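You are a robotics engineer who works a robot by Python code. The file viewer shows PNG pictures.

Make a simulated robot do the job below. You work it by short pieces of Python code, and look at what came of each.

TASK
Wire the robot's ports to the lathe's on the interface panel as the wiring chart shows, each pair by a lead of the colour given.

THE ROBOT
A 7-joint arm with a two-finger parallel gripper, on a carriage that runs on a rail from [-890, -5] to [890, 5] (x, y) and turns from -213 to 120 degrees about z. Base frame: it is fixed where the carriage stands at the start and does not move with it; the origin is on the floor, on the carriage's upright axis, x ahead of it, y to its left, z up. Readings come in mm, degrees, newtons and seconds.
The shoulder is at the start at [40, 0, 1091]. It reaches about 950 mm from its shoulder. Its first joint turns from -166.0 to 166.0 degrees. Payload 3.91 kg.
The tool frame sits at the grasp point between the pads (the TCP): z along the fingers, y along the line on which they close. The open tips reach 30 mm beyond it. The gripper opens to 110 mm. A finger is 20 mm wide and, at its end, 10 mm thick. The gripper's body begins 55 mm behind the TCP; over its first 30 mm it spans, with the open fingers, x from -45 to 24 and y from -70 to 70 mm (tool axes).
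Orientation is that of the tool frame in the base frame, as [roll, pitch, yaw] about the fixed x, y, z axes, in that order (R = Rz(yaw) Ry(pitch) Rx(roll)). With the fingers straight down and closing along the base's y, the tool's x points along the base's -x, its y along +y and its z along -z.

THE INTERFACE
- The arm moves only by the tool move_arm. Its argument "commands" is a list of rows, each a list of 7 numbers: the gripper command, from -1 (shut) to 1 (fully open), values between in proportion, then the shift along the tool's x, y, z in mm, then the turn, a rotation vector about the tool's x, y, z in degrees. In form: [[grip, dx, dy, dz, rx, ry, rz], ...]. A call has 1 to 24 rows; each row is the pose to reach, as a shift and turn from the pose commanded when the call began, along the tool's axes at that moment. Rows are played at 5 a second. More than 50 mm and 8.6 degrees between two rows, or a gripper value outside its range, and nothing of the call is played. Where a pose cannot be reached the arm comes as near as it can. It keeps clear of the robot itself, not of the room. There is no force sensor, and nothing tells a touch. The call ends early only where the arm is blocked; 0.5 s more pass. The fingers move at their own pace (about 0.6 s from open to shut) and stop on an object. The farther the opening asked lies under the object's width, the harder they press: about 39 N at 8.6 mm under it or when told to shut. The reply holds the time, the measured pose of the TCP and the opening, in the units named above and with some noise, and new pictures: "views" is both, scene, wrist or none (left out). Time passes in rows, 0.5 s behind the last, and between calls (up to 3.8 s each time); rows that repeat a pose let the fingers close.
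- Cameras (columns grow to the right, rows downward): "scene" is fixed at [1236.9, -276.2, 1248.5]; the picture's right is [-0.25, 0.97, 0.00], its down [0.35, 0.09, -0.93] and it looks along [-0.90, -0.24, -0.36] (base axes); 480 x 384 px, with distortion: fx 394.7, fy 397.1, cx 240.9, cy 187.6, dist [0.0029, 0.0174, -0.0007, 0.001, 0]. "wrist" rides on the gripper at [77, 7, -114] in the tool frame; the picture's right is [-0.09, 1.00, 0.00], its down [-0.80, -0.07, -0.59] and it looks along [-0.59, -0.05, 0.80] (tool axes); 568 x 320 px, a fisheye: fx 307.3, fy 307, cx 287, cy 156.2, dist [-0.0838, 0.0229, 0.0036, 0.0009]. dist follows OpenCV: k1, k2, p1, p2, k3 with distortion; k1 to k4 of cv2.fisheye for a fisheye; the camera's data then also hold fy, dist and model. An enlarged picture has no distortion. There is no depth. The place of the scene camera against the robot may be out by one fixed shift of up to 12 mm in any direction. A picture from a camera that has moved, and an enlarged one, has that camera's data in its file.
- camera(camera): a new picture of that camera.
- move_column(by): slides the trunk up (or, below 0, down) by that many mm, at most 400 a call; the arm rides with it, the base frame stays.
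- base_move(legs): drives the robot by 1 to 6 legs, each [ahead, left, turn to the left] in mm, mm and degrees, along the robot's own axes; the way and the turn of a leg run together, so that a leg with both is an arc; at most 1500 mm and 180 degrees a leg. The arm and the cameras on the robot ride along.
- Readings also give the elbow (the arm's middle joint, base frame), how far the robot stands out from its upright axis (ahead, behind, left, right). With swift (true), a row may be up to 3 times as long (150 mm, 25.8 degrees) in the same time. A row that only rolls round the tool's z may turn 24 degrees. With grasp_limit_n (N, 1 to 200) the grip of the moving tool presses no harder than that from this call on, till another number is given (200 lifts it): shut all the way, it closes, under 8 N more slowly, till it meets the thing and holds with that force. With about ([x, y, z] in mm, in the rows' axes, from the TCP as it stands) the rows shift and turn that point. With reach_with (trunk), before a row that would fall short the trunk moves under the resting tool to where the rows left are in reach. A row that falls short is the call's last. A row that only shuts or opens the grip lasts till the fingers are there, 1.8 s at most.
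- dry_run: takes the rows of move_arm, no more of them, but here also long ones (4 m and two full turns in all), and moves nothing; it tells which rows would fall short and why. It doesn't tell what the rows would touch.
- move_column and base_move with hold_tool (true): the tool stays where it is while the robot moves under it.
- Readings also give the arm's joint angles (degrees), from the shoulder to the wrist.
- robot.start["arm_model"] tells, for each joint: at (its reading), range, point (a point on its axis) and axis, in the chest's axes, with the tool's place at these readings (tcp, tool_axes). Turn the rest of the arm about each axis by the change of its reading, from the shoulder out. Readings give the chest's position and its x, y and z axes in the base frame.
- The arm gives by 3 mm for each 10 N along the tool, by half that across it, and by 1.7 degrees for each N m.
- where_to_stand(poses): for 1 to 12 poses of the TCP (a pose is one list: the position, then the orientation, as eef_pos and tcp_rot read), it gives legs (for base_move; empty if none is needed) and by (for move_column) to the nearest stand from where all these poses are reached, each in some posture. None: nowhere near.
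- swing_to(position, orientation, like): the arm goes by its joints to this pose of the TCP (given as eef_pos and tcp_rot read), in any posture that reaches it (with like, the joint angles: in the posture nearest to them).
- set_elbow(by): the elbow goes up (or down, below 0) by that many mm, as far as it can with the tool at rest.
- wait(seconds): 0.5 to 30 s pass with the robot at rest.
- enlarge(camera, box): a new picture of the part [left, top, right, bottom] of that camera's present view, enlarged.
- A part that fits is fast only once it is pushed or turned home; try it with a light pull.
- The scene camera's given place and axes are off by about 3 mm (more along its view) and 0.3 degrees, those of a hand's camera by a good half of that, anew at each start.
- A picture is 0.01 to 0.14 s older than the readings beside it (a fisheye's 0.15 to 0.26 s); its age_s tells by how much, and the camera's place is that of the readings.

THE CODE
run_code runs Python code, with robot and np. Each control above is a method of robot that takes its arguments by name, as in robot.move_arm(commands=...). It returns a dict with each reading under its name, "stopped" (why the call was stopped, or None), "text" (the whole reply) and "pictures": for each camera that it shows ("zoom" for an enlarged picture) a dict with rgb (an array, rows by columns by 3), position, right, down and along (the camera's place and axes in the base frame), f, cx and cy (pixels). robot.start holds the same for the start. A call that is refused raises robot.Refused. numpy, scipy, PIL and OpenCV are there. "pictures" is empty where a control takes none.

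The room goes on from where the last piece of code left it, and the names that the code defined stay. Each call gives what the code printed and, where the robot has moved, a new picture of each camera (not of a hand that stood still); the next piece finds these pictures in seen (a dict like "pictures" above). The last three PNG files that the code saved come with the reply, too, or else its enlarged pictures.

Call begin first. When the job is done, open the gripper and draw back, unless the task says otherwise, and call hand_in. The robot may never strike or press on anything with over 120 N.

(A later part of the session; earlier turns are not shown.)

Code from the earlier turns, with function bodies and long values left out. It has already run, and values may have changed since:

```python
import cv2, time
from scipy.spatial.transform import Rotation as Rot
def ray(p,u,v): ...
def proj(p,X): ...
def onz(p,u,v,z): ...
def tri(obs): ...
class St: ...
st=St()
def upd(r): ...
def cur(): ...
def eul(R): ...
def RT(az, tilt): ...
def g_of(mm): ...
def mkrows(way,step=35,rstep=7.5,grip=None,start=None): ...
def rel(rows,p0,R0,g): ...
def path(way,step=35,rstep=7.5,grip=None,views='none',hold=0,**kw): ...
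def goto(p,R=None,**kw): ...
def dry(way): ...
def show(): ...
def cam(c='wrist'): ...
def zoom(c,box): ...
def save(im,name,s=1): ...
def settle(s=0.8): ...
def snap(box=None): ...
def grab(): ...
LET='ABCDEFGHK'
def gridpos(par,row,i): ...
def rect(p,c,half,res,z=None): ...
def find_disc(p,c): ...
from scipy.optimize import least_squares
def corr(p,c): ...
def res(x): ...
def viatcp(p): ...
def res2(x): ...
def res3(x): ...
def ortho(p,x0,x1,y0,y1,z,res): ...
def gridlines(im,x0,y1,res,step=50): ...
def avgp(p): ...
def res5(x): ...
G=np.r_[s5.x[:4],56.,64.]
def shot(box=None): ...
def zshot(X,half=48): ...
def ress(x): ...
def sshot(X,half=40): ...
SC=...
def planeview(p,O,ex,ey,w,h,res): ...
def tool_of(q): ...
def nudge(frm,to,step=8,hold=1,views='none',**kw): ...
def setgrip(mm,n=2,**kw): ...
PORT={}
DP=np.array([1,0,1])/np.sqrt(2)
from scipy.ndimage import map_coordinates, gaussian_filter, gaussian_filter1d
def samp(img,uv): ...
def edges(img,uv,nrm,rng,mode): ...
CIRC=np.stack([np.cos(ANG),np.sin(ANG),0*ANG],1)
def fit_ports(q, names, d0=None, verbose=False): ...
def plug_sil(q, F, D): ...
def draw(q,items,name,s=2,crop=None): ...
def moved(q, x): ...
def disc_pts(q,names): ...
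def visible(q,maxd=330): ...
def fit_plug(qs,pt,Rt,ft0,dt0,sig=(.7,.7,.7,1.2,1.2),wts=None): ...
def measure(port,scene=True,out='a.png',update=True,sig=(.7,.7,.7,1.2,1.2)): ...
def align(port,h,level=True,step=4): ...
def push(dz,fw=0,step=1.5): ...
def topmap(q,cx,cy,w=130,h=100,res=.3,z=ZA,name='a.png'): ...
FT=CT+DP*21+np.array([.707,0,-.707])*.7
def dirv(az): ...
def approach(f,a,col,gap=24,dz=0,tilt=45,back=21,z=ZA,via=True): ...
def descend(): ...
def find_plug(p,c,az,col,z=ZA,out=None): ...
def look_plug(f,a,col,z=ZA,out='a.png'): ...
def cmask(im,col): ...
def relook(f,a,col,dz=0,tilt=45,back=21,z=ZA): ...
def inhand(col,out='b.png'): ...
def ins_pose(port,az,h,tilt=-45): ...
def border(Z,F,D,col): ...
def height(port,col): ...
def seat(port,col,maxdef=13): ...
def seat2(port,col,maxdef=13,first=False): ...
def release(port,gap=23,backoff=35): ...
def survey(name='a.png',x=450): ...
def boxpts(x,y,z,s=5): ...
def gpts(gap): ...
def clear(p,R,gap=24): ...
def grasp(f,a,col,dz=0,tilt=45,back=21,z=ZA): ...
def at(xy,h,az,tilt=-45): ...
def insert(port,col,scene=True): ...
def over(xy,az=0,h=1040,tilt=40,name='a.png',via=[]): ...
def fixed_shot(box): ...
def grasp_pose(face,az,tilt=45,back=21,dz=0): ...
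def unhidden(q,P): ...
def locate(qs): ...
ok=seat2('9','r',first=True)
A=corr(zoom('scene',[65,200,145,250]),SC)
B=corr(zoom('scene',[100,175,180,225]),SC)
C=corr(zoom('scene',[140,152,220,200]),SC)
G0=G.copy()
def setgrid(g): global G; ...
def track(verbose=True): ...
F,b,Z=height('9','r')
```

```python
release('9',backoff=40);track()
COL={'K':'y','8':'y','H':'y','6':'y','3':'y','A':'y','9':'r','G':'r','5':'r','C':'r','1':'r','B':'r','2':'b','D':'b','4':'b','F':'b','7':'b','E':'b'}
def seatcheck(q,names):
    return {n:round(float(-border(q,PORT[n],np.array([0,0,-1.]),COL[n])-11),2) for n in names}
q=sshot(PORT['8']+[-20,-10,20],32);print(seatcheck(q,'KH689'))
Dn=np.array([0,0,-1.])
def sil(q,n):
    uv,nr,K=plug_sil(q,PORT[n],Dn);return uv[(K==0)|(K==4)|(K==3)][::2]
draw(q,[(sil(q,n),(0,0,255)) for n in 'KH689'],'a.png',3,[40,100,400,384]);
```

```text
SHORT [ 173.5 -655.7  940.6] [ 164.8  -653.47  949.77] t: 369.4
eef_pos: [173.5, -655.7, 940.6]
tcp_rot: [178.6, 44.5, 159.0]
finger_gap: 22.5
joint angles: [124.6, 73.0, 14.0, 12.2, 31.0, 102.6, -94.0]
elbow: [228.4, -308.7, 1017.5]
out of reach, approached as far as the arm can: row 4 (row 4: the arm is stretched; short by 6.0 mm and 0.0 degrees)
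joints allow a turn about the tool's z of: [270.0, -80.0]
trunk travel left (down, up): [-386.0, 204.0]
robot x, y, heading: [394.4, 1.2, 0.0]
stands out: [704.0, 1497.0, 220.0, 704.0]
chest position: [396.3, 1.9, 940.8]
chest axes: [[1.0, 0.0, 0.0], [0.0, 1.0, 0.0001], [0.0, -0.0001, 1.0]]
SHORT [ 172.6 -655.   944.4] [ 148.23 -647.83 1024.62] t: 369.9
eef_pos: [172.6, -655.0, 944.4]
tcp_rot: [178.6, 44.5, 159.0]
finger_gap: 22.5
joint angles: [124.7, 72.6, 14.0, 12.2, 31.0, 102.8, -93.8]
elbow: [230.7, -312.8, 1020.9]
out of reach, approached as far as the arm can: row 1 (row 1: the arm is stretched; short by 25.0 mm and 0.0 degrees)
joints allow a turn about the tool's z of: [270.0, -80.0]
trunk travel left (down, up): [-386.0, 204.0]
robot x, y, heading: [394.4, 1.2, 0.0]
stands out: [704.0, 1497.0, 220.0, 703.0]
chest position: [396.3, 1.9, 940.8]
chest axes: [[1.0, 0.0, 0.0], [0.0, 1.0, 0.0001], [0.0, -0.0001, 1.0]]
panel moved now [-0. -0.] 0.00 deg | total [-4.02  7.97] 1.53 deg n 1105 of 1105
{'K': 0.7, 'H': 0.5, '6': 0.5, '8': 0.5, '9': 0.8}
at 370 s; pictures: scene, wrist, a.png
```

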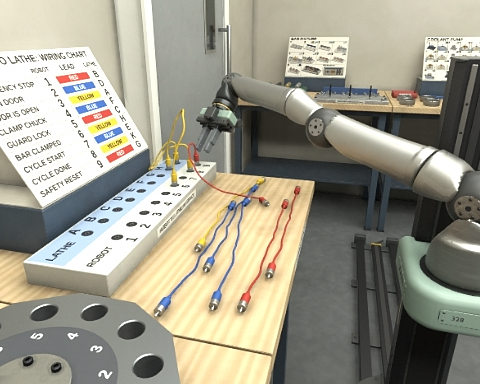

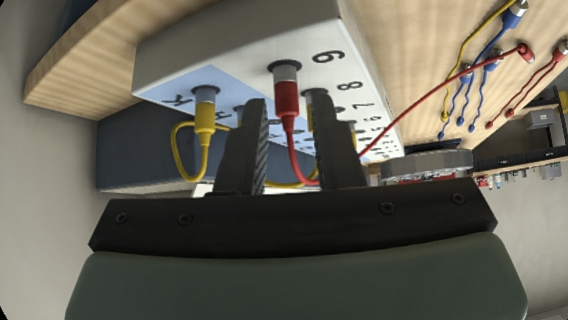

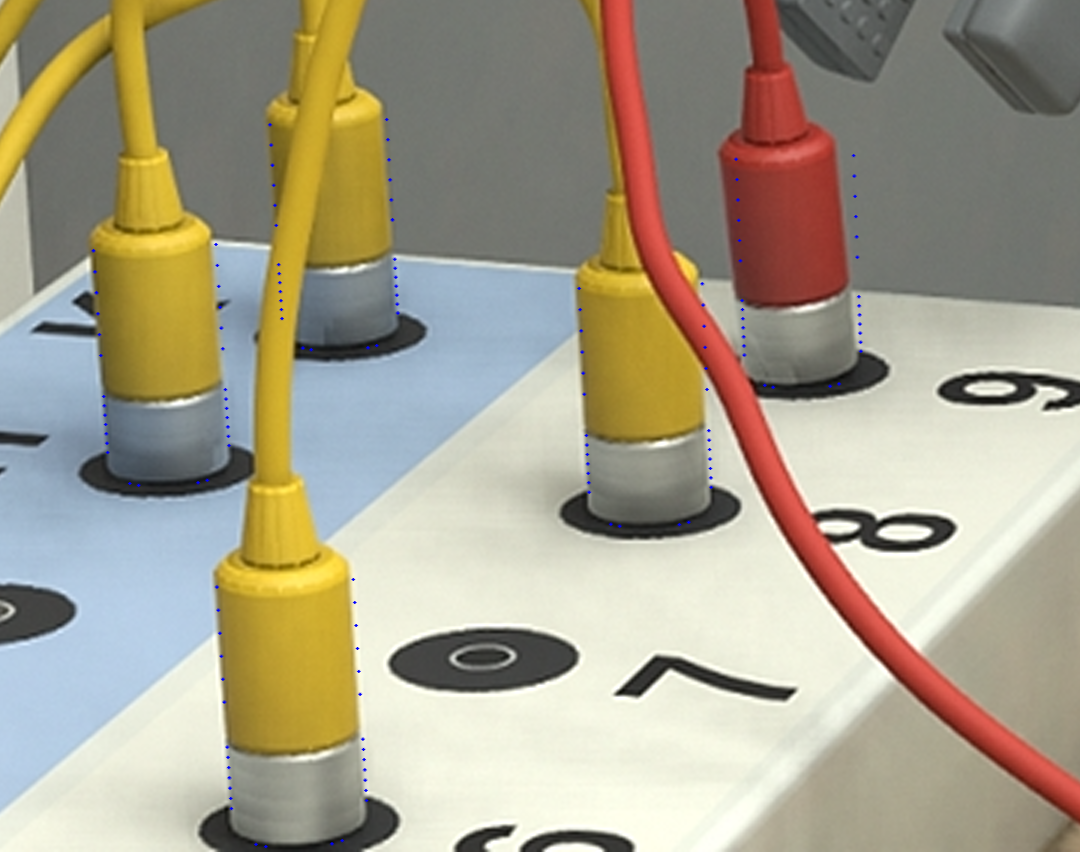

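```python
def fit_seated(qs,n,x0=None):
    x=np.zeros(5) if x0 is None else np.array(x0,float);imgs=[q['rgb'].astype(float) for q in qs]
    def pose(x):
        D=np.array([-np.radians(x[3]),-np.radians(x[4]),-1.]);return PORT[n]+x[:3],D/np.linalg.norm(D)
    for rmm in(2.5,1.5,.7):
        E=[]
        for q,img in zip(qs,imgs):
            sc=q['f']/((PORT[n]-q['position'])@q['along']);uv,nr,K=plug_sil(q,*pose(x));e,w=edges(img,uv,nr,max(2.5,round(rmm*sc)),'any');E.append((e,nr,(w>1)&((K==0)|(K==4)),sc))
        x=least_squares(lambda x:np.r_[np.concatenate([np.arctan(((plug_sil(q,*pose(x))[0]-e)*nr).sum(1)/sc/.4)[ok] for q,(e,nr,ok,sc) in zip(qs,E)]),x/[1,1,.1,8,8]],x).x
    return x,pose(x)
Z=fixed_shot([222,0,352,130]);x,(F,D)=fit_seated([Z,q],'9',[0,0,0,0,-3]);print('offset, lean of top (deg x,y)',x)
draw(Z,[(plug_sil(Z,F,D)[0],(0,255,0)),(sil(Z,'9'),(0,0,255))],'a.png',1.6);
p,R=cur();goto([200,-590,1010],R,step=15);show()
```

```text
fix [ 0.02  0.94 -0.62 -0.04 -0.08  0.09] {'n': 178, 'of': 179, 'rms': 0.13}
offset, lean of top (deg x,y) [ 0.61 -0.22 -0.    3.1  -2.28]
t 372.2 pos [200.0, -589.1, 1009.6] rot [178.7, 44.5, 159.0] gap 22.5 q [130.1, 46.0, 12.3, 54.3, 34.4, 90.6, -103.1] base [394.4, 1.2, 0.0] trunk [-386.0, 204.0]
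at 372 s; pictures: scene, wrist, a.png
```

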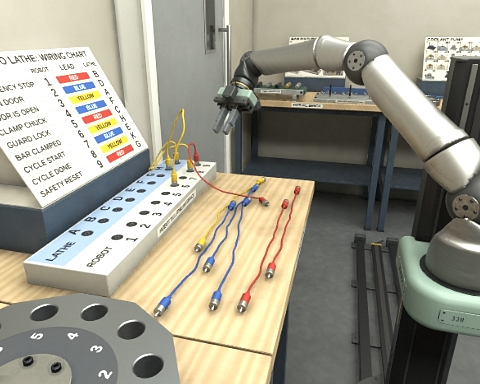

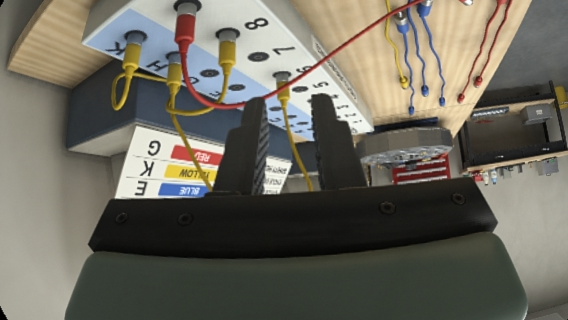

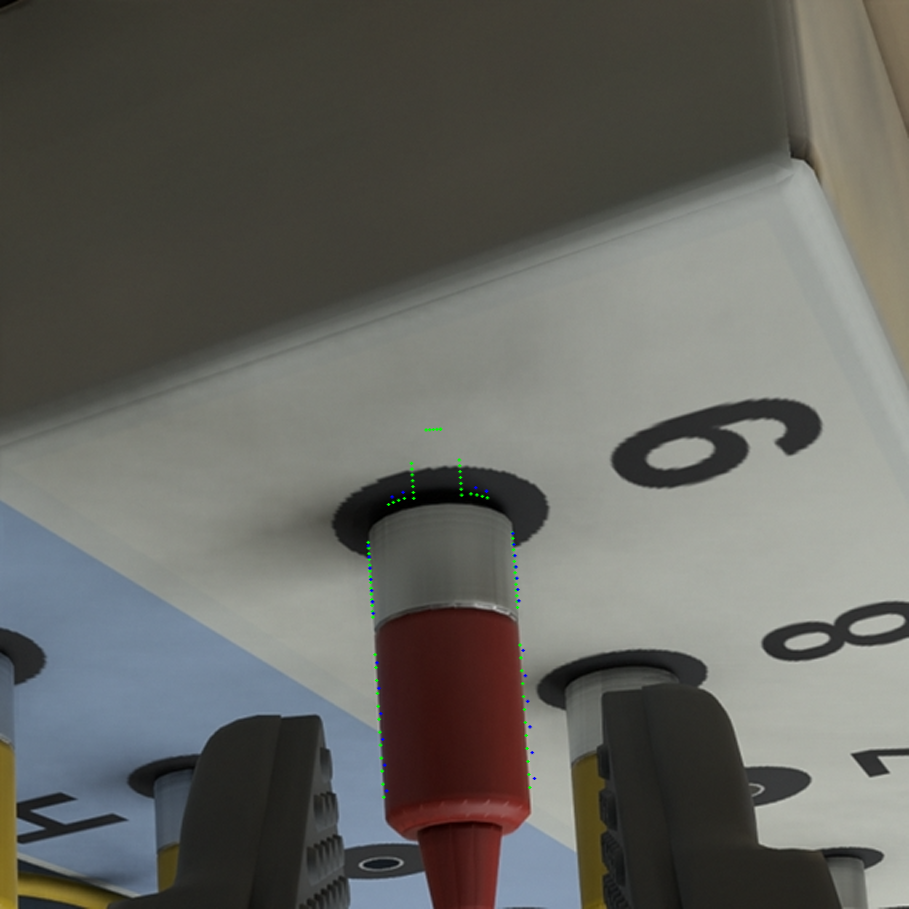

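```python
upd(robot.base_move(legs=[[-280,0,0]],hold_tool=True));show();print(st.r['elbow'],st.r['text'])
st.ft,st.dt=FT.copy(),DP.copy()
p9,R9=ins_pose('9',160,0);p9=p9+[1.8,-1.1,0.5]
print(dry([(p9-R9[:,2]*45,R9),(p9,R9)]))
path([(p9-R9[:,2]*60+[0,0,15],R9),(p9-R9[:,2]*35,R9)],step=12,grip=g_of(24));settle(.6);show()
Z=fixed_shot([222,0,352,130]);nudge(tool_of(Z),(p9-R9[:,2]*8,R9),step=6);settle(.6)
Z=fixed_shot([222,0,352,130]);print(tool_of(Z)[0]-p9);save(Z,'a.png');save(sshot(PORT['9']+[0,0,20],32),'b.png',1.5)
```

```text
t 378.3 pos [197.8, -590.1, 1009.2] rot [178.6, 44.4, 158.8] gap 22.5 q [111.9, 27.8, 17.3, 86.4, 40.4, 63.0, -94.5] base [113.4, -0.4, -0.1] trunk [-386.0, 204.0]
[89.3, -196.1, 1261.3] t: 378.3
eef_pos: [197.8, -590.1, 1009.2]
tcp_rot: [178.6, 44.4, 158.8]
finger_gap: 22.5
joint angles: [111.9, 27.8, 17.3, 86.4, 40.4, 63.0, -94.5]
elbow: [89.3, -196.1, 1261.3]
trunk travel left (down, up): [-386.0, 204.0]
robot x, y, heading: [113.4, -0.4, -0.1]
stands out: [986.0, 1216.0, 220.0, 636.0]
chest position: [115.8, -0.3, 940.6]
chest axes: [[1.0, -0.0031, 0.0], [0.0031, 1.0, 0.0], [0.0, 0.0, 1.0]]
every row is in reach
t 381.6 pos [170.9, -654.9, 945.7] rot [179.6, 44.9, 159.6] gap 24.1 q [110.6, 41.2, 15.8, 74.4, 38.8, 62.3, -96.9] base [113.3, -0.4, -0.1] trunk [-386.0, 204.0]
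fix [-0.35  0.76  0.16 -0.04 -0.13  0.01] {'n': 188, 'of': 194, 'rms': 0.19}
fix [-0.51  0.65 -0.05 -0.03 -0.11  0.05] {'n': 198, 'of': 198, 'rms': 0.18}
[-4.6   1.26  5.33]
at 384 s; pictures: scene, wrist, a.png, b.png
```

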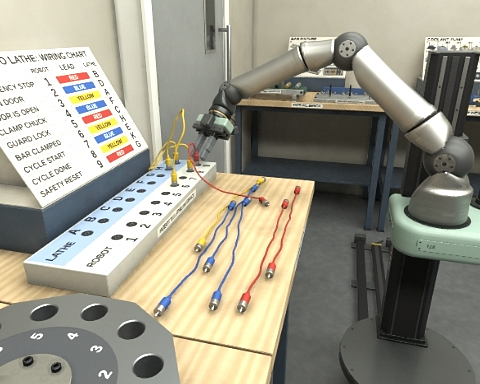

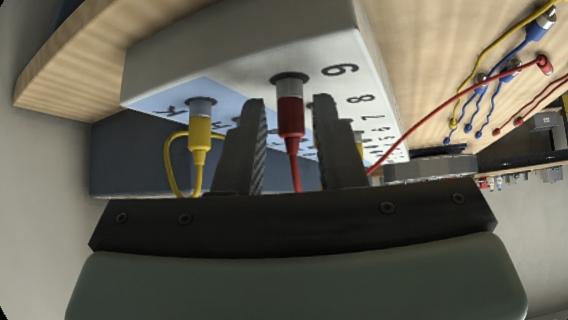

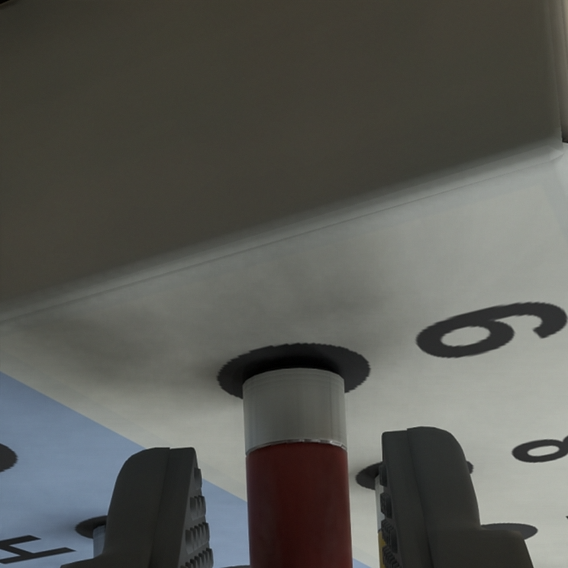

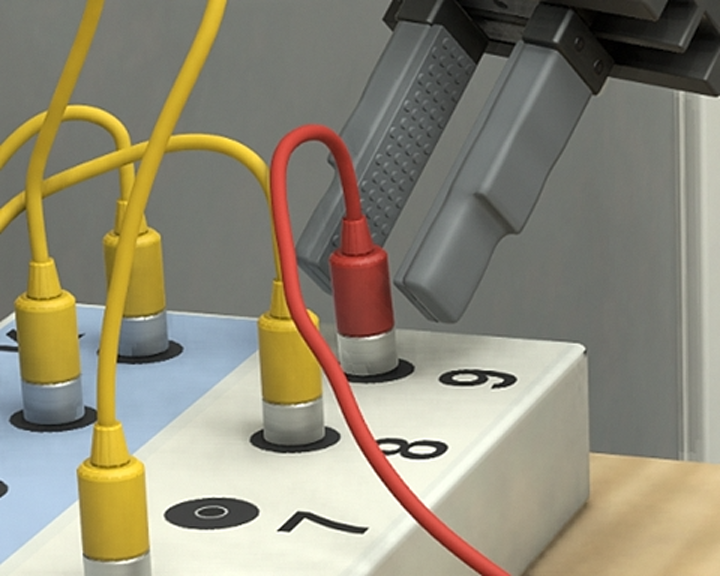

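```python
nudge(tool_of(Z),(p9,R9),step=3);settle(.6);setgrip(0,n=4);show()
def lean(n,out='a.png'):
    Z=fixed_shot([222,0,352,130]);q=sshot(PORT[n]+[0,0,20],32);x,(F,D)=fit_seated([Z,q],n,[0,0,0,1,-1]);print(n,'offset, lean',x,'border',seatcheck(Z,n),seatcheck(q,n))
    c=np.clip(proj(q,PORT[n]+[0,0,20]),[90,100],[390,284])
    a=draw(Z,[(sil(Z,n),(0,0,255))],None,1.3)[:,130:610];b=draw(q,[(sil(q,n),(0,0,255))],None,3.6,[c[0]-90,c[1]-100,c[0]+90,c[1]+100])
    save(np.hstack([a,cv2.resize(b,(int(b.shape[1]*a.shape[0]/b.shape[0]),a.shape[0]))]),out);return Z,x
Z,x=lean('9');pt,Rt=tool_of(Z)
ax=np.cross([np.radians(3.6),np.radians(-2.0),1],[0,0,1.]);Rr=Rot.from_rotvec(ax).as_matrix();c=PORT['9']+[0,0,-2]
nudge((pt,Rt),(c+Rr@(pt-c)-[0,0,1],Rr@Rt),step=1);settle(.8)
Z,x=lean('9','b.png');track()
```

```text
t 386.7 pos [194.3, -663.7, 921.0] rot [-179.9, 44.8, 160.2] gap 13.5 q [108.4, 43.4, 16.1, 74.5, 38.9, 58.9, -97.3] base [113.3, -0.4, -0.1] trunk [-386.0, 204.0]
fix [ 0.35 -0.02  0.    0.01 -0.11  0.06] {'n': 200, 'of': 201, 'rms': 0.17}
9 offset, lean [ 0.68 -0.28 -0.    2.72 -2.07] border {'9': 1.95} {'9': 0.7}
fix [-0.    0.41 -0.57 -0.01 -0.1   0.04] {'n': 204, 'of': 204, 'rms': 0.18}
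9 offset, lean [ 0.97 -0.26  0.   -2.24  0.11] border {'9': 1.1} {'9': 1.05}
panel moved now [0. 0.] -0.00 deg | total [-4.02  7.98] 1.53 deg n 1109 of 1109
at 389 s; pictures: scene, wrist, a.png, b.png
```

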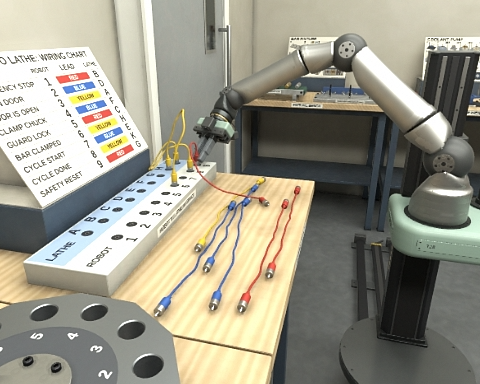

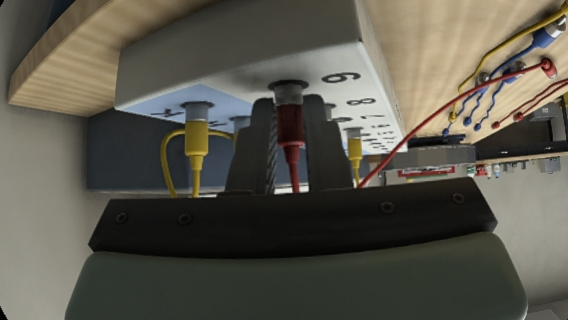

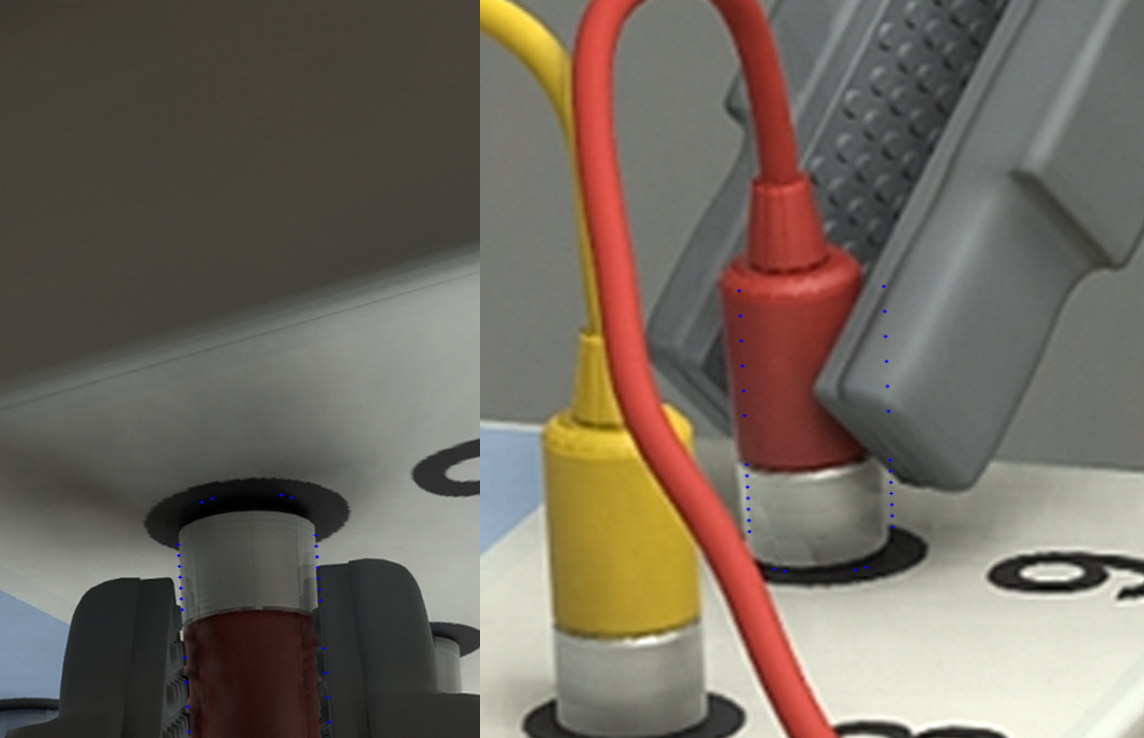

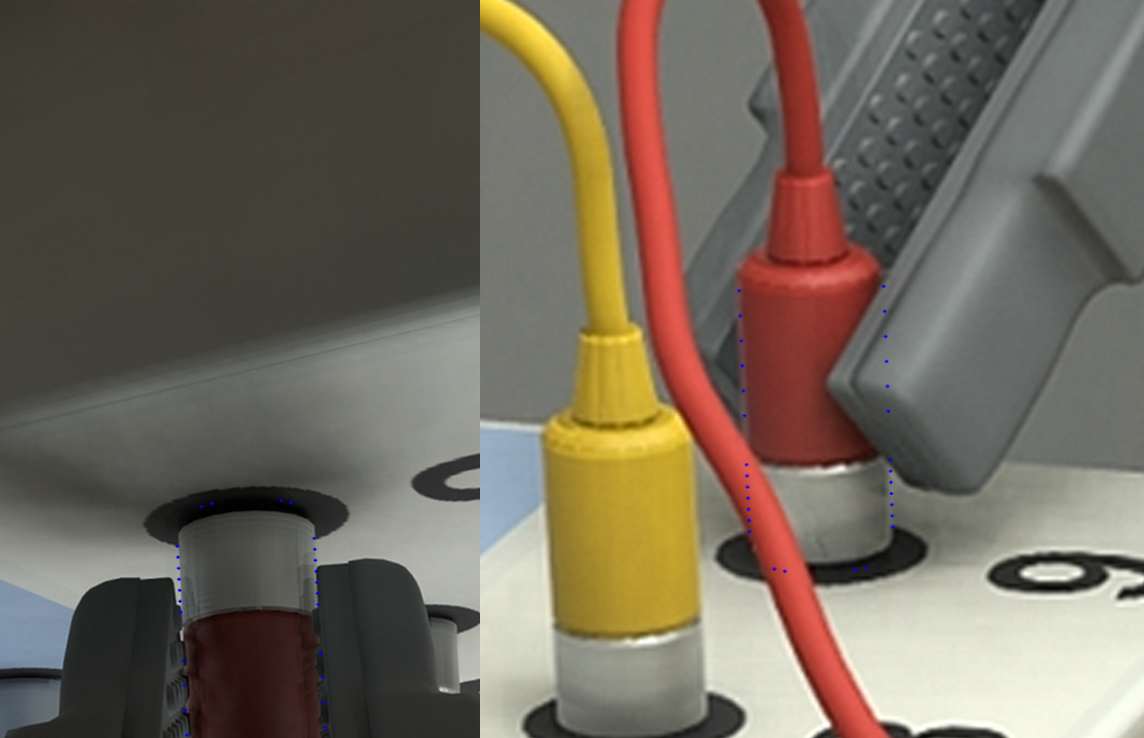

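```python
push(2.5,.3);Z,x=lean('9');
push(2.5,.4);Z,x=lean('9');track()
push(-5.5,-.7,step=2);push(-1.3);Z,x=lean('9');push(1.8)
setgrip(23,n=3);p,R=cur();goto(p-R[:,2]*22,R,step=8);settle(.6);Z,x=lean('9','b.png');track()
```

```text
fix [ 0.43  0.62 -0.64  0.   -0.11 -0.01] {'n': 204, 'of': 204, 'rms': 0.18}
9 offset, lean [ 0.98 -0.27  0.   -3.28  0.11] border {'9': 1.0} {'9': 1.1}
fix [ 0.12  0.51 -0.9  -0.08 -0.17  0.06] {'n': 203, 'of': 203, 'rms': 0.19}
9 offset, lean [ 1.02 -0.25  0.   -3.32  0.03] border {'9': 0.5} {'9': 0.5}
panel moved now [-0. -0.] -0.00 deg | total [-4.02  7.97] 1.53 deg n 1109 of 1109
fix [-0.27  0.07  0.16 -0.07 -0.12  0.05] {'n': 204, 'of': 204, 'rms': 0.17}
9 offset, lean [ 0.7  -0.21  0.   -1.3   0.02] border {'9': 1.0} {'9': 1.0}
fix [-0.25 -0.24  0.23 -0.09 -0.12  0.02] {'n': 191, 'of': 192, 'rms': 0.18}
9 offset, lean [ 0.68 -0.11 -0.   -0.3   0.07] border {'9': 1.3} {'9': 1.0}
panel moved now [-0. -0.] 0.00 deg | total [-4.02  7.97] 1.53 deg n 1108 of 1108
at 398 s; pictures: scene, wrist, a.png, b.png
```

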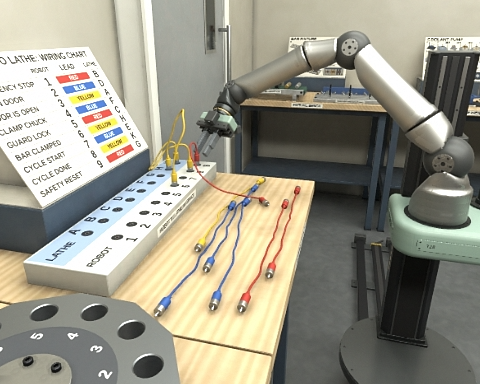

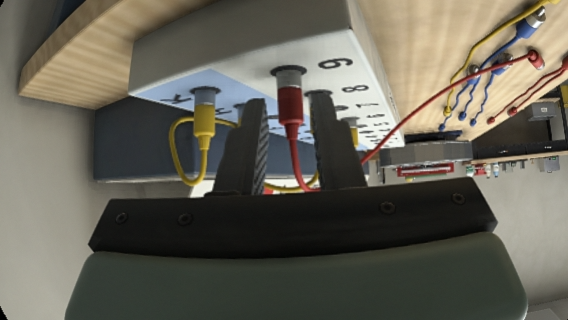

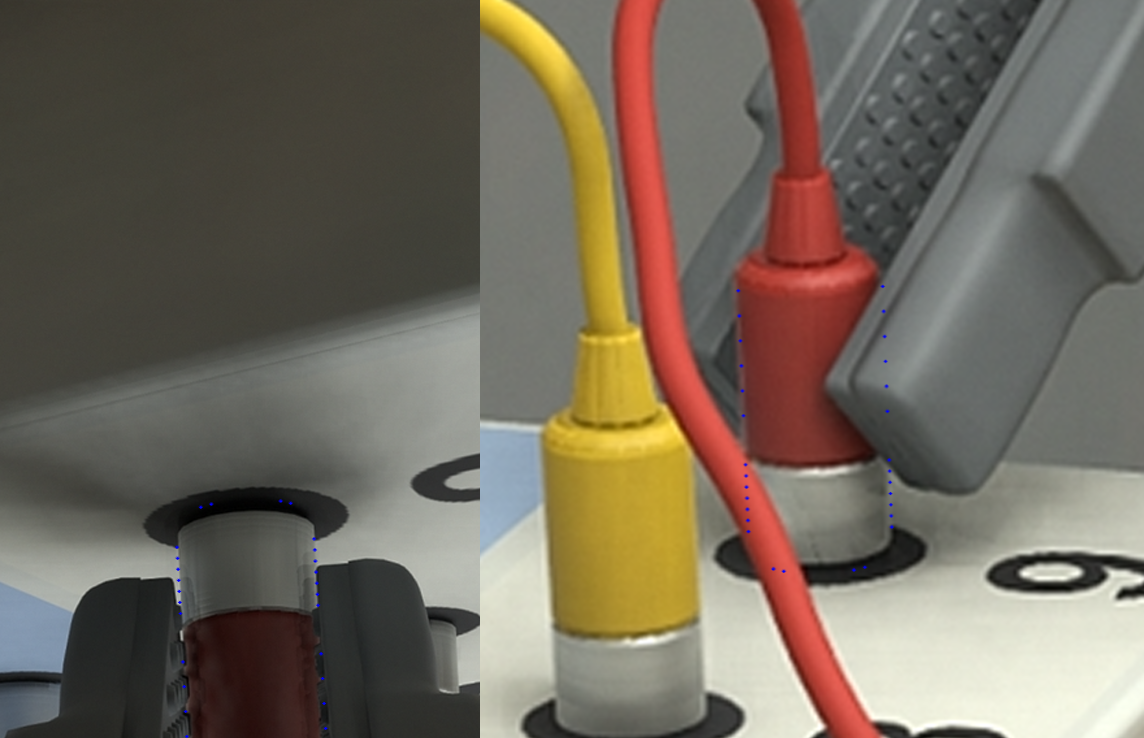

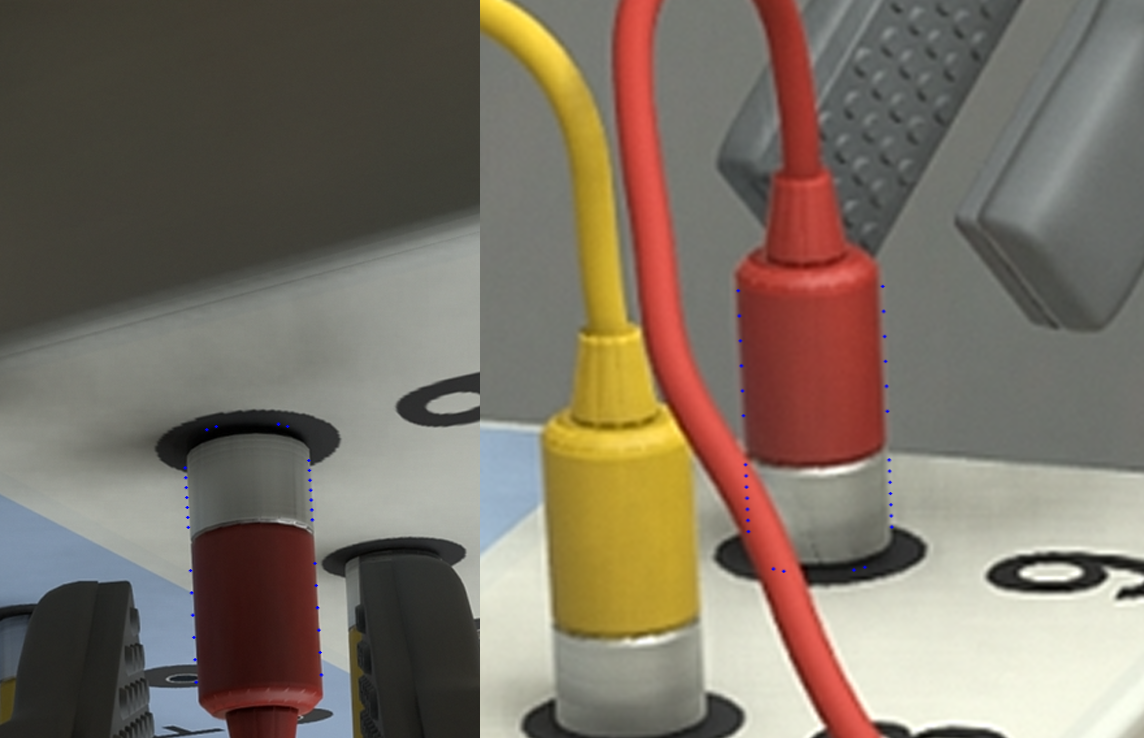

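```python
p9,R9=ins_pose('9',160,0.5)
nudge(tool_of(Z),(p9-R9[:,2]*5,R9),step=5);settle(.6);Z=fixed_shot([222,0,352,130])
nudge(tool_of(Z),(p9,R9),step=3);settle(.6);setgrip(0,n=4)
def hh(n,tag=''):
    F,b,Z=height(n,COL[n]);q=sshot(PORT[n]+[0,0,20],32);print(tag,'hand',F,'in-hand border %.2f'%b,'seat',seatcheck(Z,n),seatcheck(q,n),st.r['tcp_rot'])
hh('9','grasped')
for i in range(3): push(2.7,.35);hh('9','push')
track()
for i in range(3): push(-2.4,-.35);hh('9','ease')
```

```text
fix [-0.39  0.39 -0.3  -0.03 -0.16  0.04] {'n': 190, 'of': 193, 'rms': 0.23}
grasped hand [ 1.33 -0.58  0.02] in-hand border -11.40 seat {'9': 0.95} {'9': 1.0} [-180.0, 44.5, 159.8]
push hand [ 1.38 -0.58 -0.01] in-hand border -11.40 seat {'9': 0.9} {'9': 0.95} [-179.8, 44.9, 160.0]
push hand [ 1.32 -0.56 -0.6 ] in-hand border -11.40 seat {'9': 0.25} {'9': 0.35} [-179.9, 44.8, 159.8]
push hand [ 1.38 -0.6  -0.65] in-hand border -11.40 seat {'9': 0.2} {'9': 0.35} [-179.8, 45.2, 160.1]
panel moved now [0. 0.] -0.00 deg | total [-4.02  7.98] 1.53 deg n 1108 of 1108
ease hand [ 1.35 -0.58 -0.64] in-hand border -11.40 seat {'9': 0.2} {'9': 0.35} [-179.9, 45.1, 160.0]
ease hand [ 1.3  -0.56 -0.62] in-hand border -11.40 seat {'9': 0.25} {'9': 0.35} [-179.8, 44.9, 160.0]
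ease hand [ 1.32 -0.57 -0.62] in-hand border -11.40 seat {'9': 0.25} {'9': 0.35} [-180.0, 44.8, 159.8]
at 410 s; pictures: scene, wrist, 765_zoom.png, 769_zoom.png, 770_zoom.png
```

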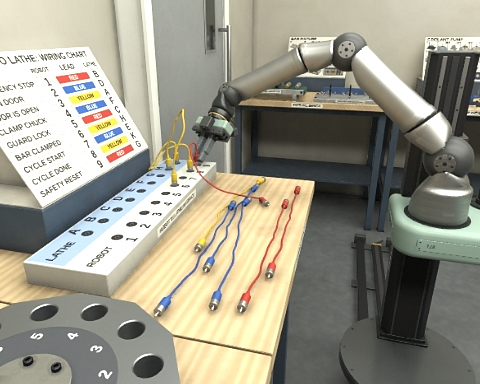

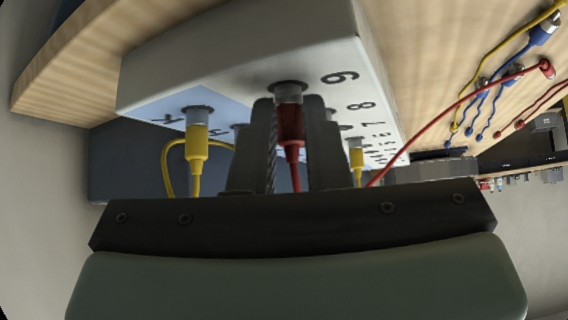

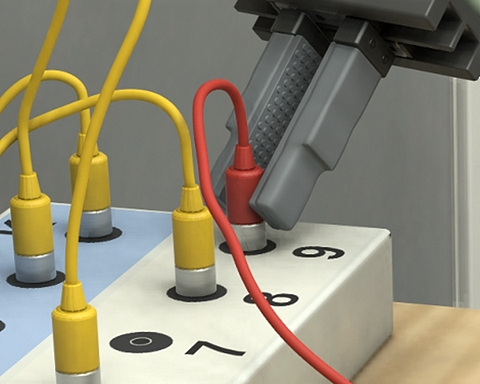

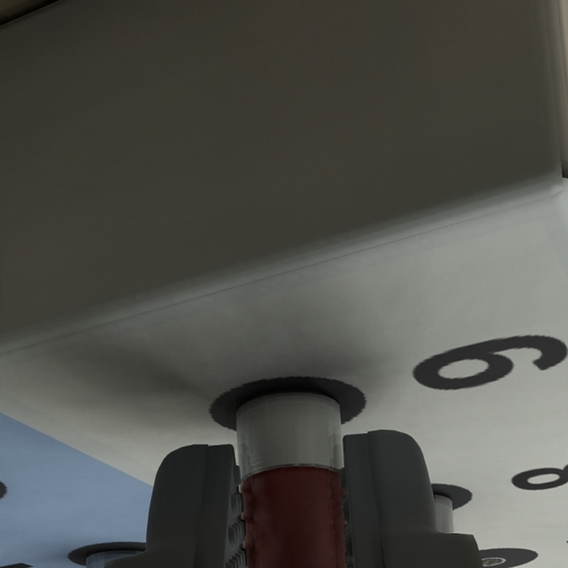

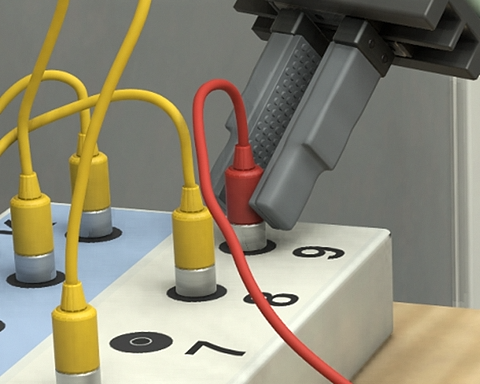

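```python
push(-1.6);hh('9','pull');push(2.0)
setgrip(23,n=3);p,R=cur();goto(p-R[:,2]*25,R,step=8);settle(.6);Z,x=lean('9','b.png')
goto(p-R[:,2]*65+[0,20,60],R);
goto([220,-500,1090],RT(120,-20));upd(robot.base_move(legs=[[190,0,0]],hold_tool=True))
Q=over([320,-450],25,h=1000,tilt=45,via=[([260,-470,1060],RT(60,10))]);show()
r=find_plug(Q,[322,-435],25,'r');print(r)
```

```text
pull hand [ 1.3  -0.58 -0.55] in-hand border -11.40 seat {'9': 0.45} {'9': 0.4} [179.8, 44.3, 159.6]
fix [-0.51 -0.08 -0.53 -0.01 -0.16  0.05] {'n': 186, 'of': 188, 'rms': 0.21}
9 offset, lean [ 0.68 -0.12 -0.   -0.54  0.14] border {'9': 0.75} {'9': 0.45}
t 427.9 pos [274.0, -471.1, 1000.9] rot [-179.9, -45.0, 25.3] gap 109.9 q [101.1, 31.0, -14.1, 82.2, 34.8, 104.2, 36.5] base [306.8, 2.0, 0.2] trunk [-386.0, 204.0]
(array([ 351.31, -433.37,  847.5 ]), np.float64(39.04366895155722), np.float64(0.8826394589792194))
at 428 s; pictures: scene, wrist, b.png, a.png
```

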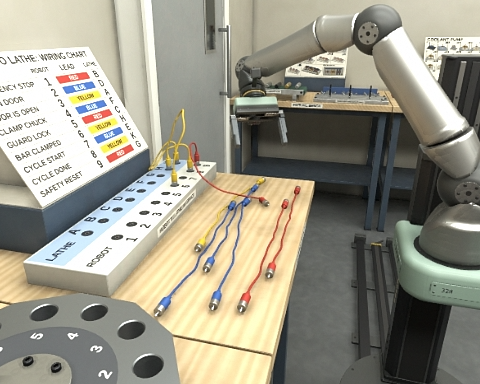

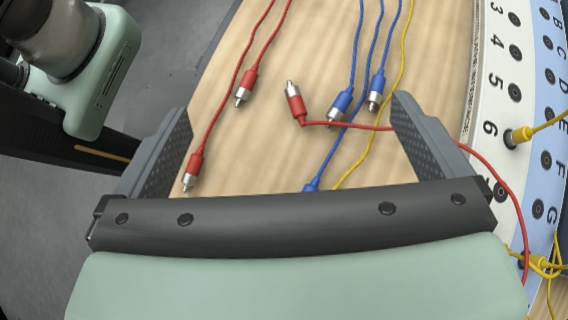

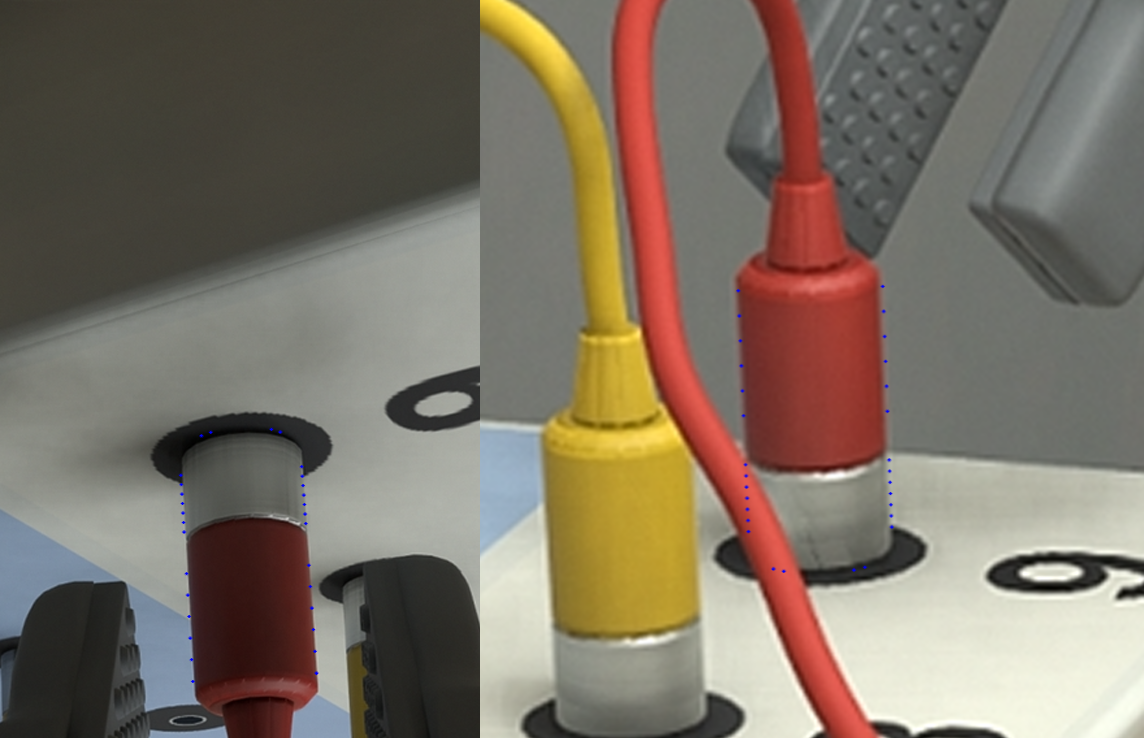

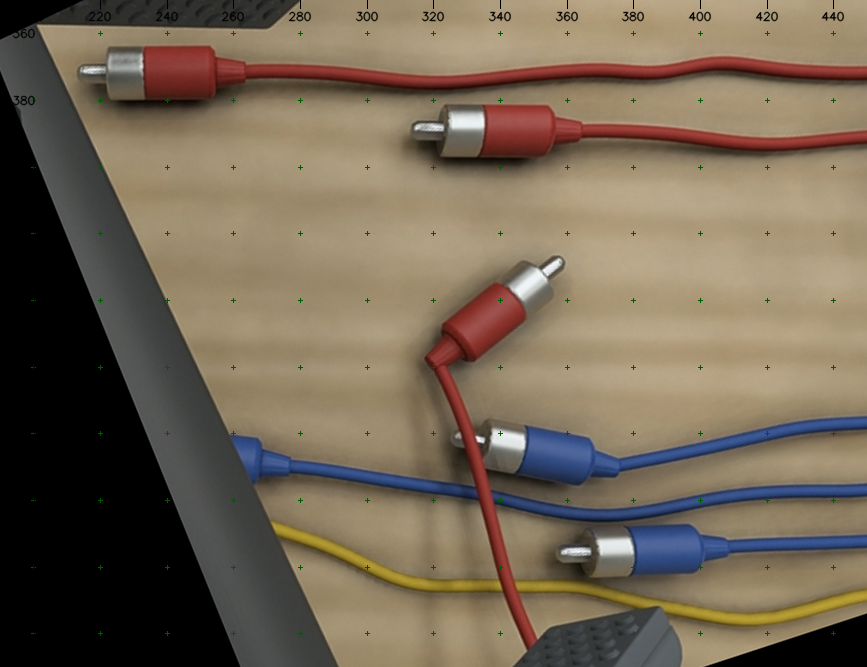

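```python
p,R=grasp_pose(r[0],r[1]);print(dry([(p+[0,0,35],R),(p,R)]))
f,a=approach(r[0],r[1],'r',gap=23,via=False);grasp(f,a,'r');show()
way=[at((335,-490),70,60,10),at((325,-550),70,85,-30),at((322,-600),60,95)]
print(dry(way+[ins_pose('G',95,40),ins_pose('G',95,-9)]),clear(*ins_pose('G',95,0)))
path(way,step=12,rstep=4);settle(.5);show()
save(sshot([300,-640,960],65),'c.png',1.5)
```

```text
every row is in reach
plug [ 351.54 -433.43  847.5 ] az 38.2 w 0.81 err [-0.46  0.51  8.64]
at grasp err [ 1.03 -0.43 -0.11]
plug [ 352.25 -434.74  847.5 ] az 37.8 w 0.80 err [ 0.49  0.66 -0.11]
inhand s -1.2 fit [ 0.1   0.06 -0.28  0.17 -0.43] gap 13.4
t 436.0 pos [325.6, -455.1, 915.6] rot [179.7, -45.2, 38.5] gap 13.4 q [95.5, 34.8, -11.9, 90.3, 30.1, 95.8, 25.8] base [306.8, 2.0, 0.2] trunk [-386.0, 204.0]
every row is in reach {'panel': 5.3, 'stand': 67.5, 'plugs': {'8': 12.9, 'H': 23.0, '6': 16.3}}
t 443.0 pos [318.7, -579.2, 978.8] rot [-179.9, 45.0, 95.3] gap 13.4 q [102.2, 13.3, 8.1, 112.4, 28.9, 11.3, -36.7] base [306.8, 2.0, 0.2] trunk [-386.0, 204.0]
at 443 s; pictures: scene, wrist, a.png, b.png, c.png
```

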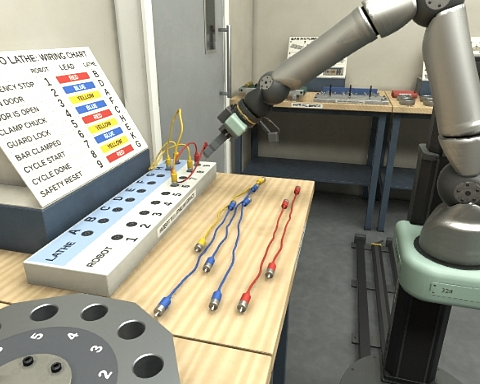

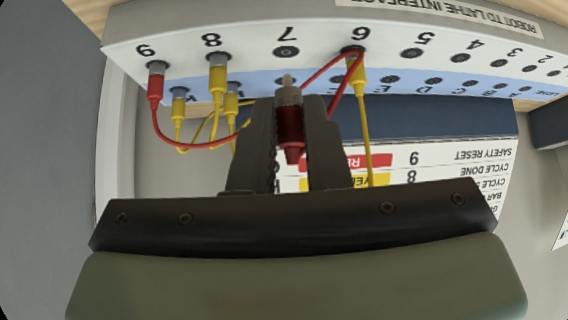

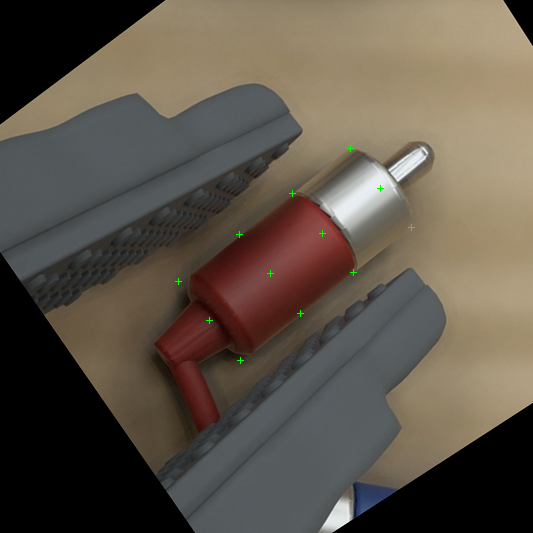

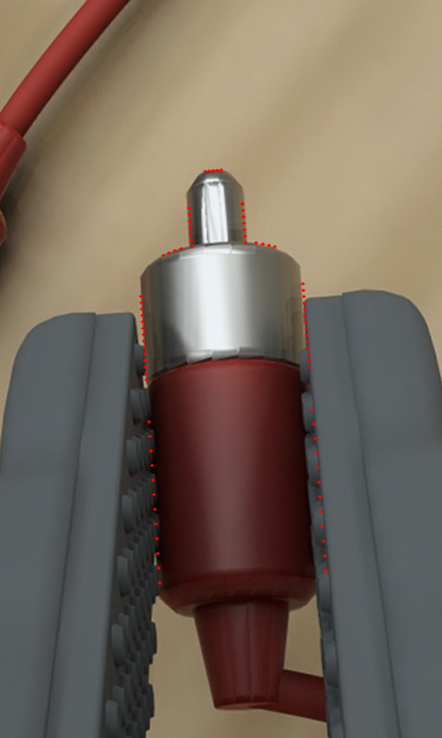

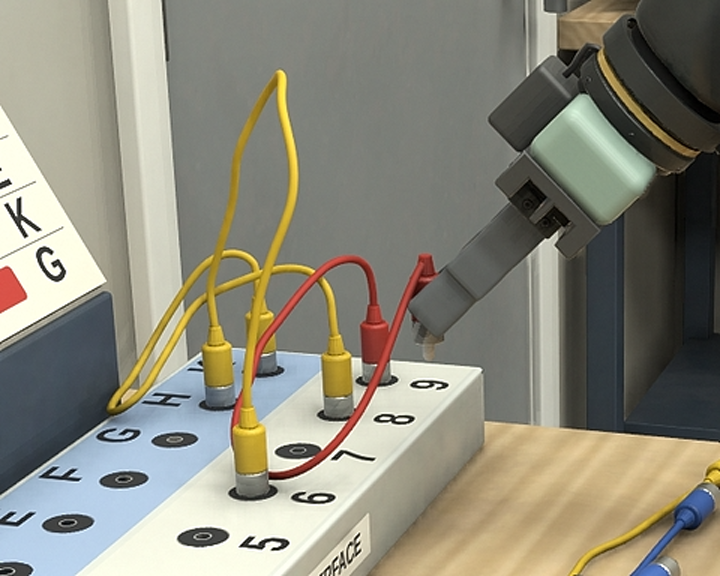

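```python
path([at((322,-670),58,97)],step=8);settle(.5)
save(sshot([300,-680,960],60),'a.png',1.5)
path([ins_pose('G',97,48)],step=6);settle(.5)
save(sshot([300,-690,950],55),'b.png',1.5);save(shot(),'c.png',2)
```

```text
at 449 s; pictures: scene, wrist, a.png, b.png, c.png
```

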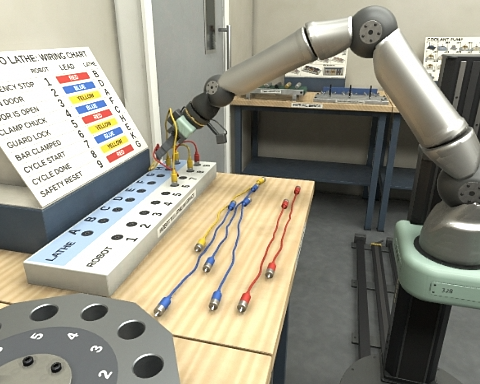

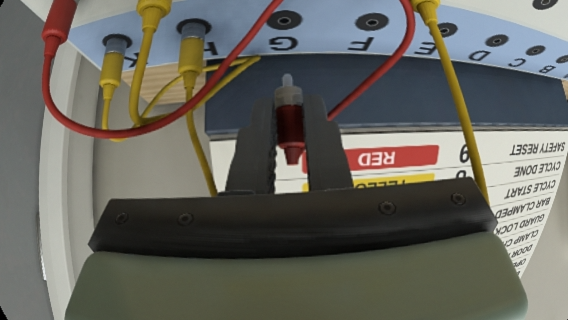

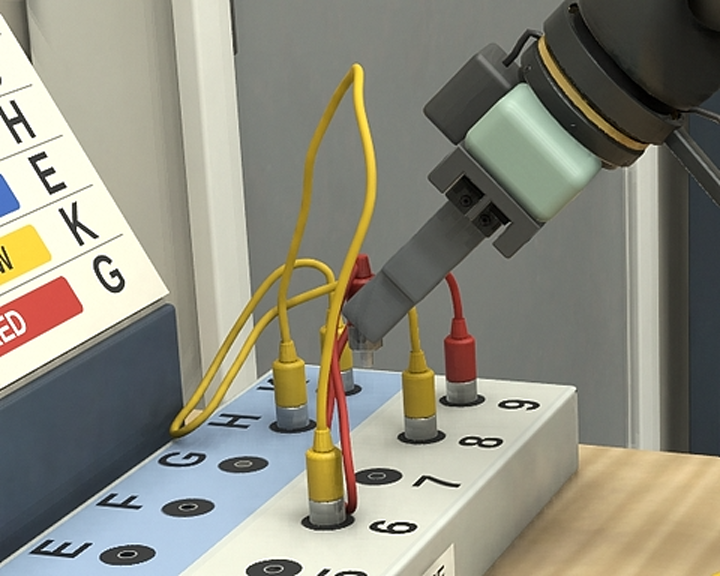

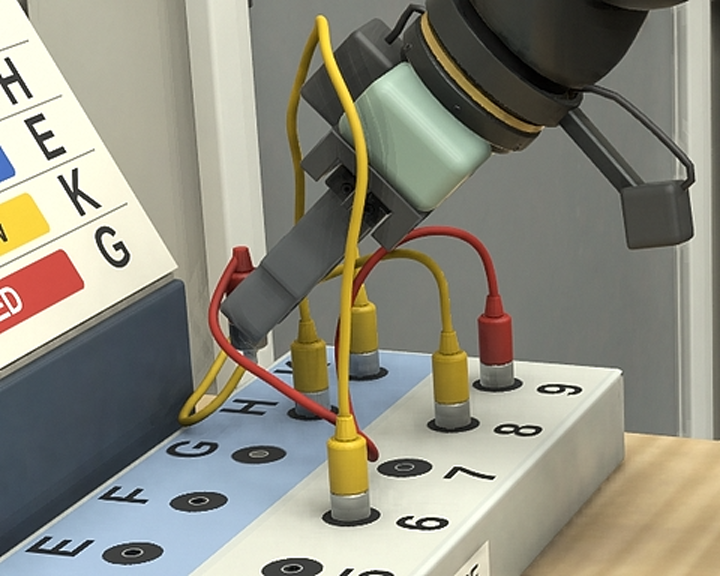

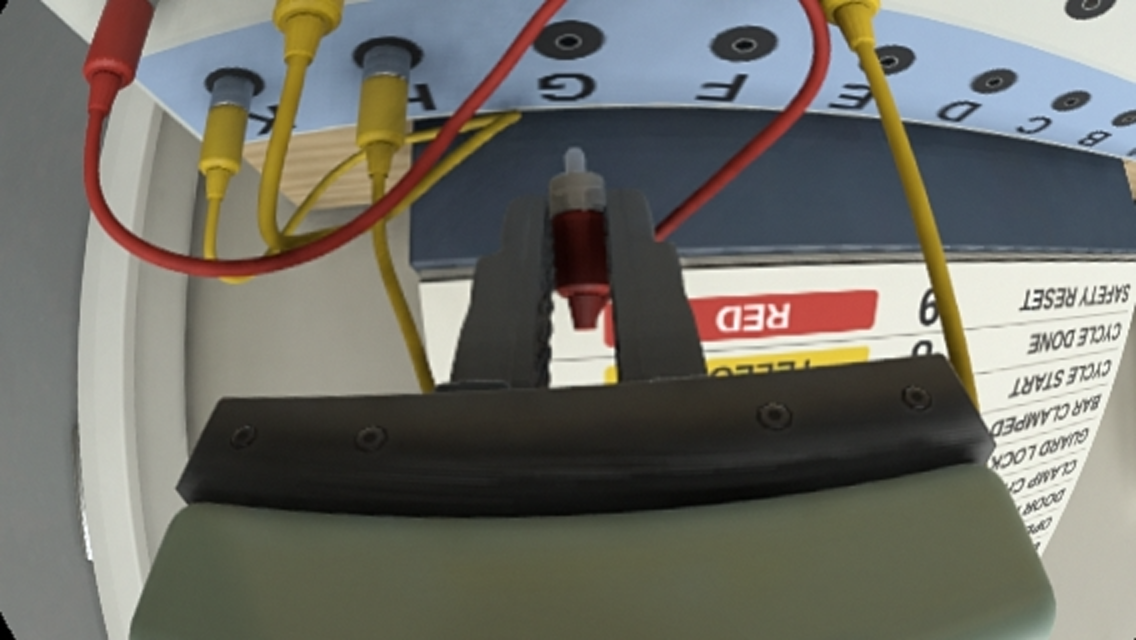

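```python
def seat2(port,col,maxdef=10,first=False):
    last=None
    for i in range(12):
        F,b,Z=height(port,col);h=F[2]-(b-st.b0);print(' cmd %.1f hand'%st.cmd,F,'slip %.2f plug h %.2f'%(st.b0-b,h))
        if first and i==0 and (h>8.6 or np.hypot(*F[:2])>1.2): print('NOT ENTERED');save(Z,'a.png');return False
        if last is not None and h<.8 and last-h<.2: break
        if F[2]-st.cmd>maxdef or abs(st.b0-b)>.8 or np.hypot(*F[:2])>1.3: print('STUCK');save(Z,'a.png');return False
        dz=3 if h>1.0 else 2;last=h
        fw=max(0,(F[2]-st.cmd+1.5)*.16)-st.fw;push(dz,fw,step=1.0);st.cmd-=dz;st.fw+=fw
    else: return False
    up=F[2]-st.cmd;push(-up+.3,-st.fw,step=2.5);push(-1.4);F,b,Z=height(port,col);h2=F[2]-(b-st.b0);print(' light pull: plug h %.2f'%h2)
    push(2.0);st.Z=Z;track()
    return h2-h<.25
path([ins_pose('G',97,22)],step=5);settle(.6);show()
m=measure('G',sig=(1.,.7,.7,1.5,1.5))
save(sshot([300,-690,950],55),'c.png',1.5)
```

```text
t 450.8 pos [325.5, -709.5, 939.6] rot [-179.9, 44.7, 97.2] gap 13.4 q [96.4, 33.4, 3.6, 87.5, 22.4, 16.3, -30.7] base [306.8, 2.0, 0.2] trunk [-386.0, 204.0]
G camfix [-1.56  0.66 -0.22 -0.13  0.08 -0.01] {'n': 492, 'of': 492, 'rms': 0.16} inhand d [-0.88 -0.02  0.25 -1.14  0.33] | tip [ 1.16  0.61 11.49] face h 21.3 lean [-0.07 -0.82]
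at 451 s; pictures: scene, wrist, a.png, c.png
```

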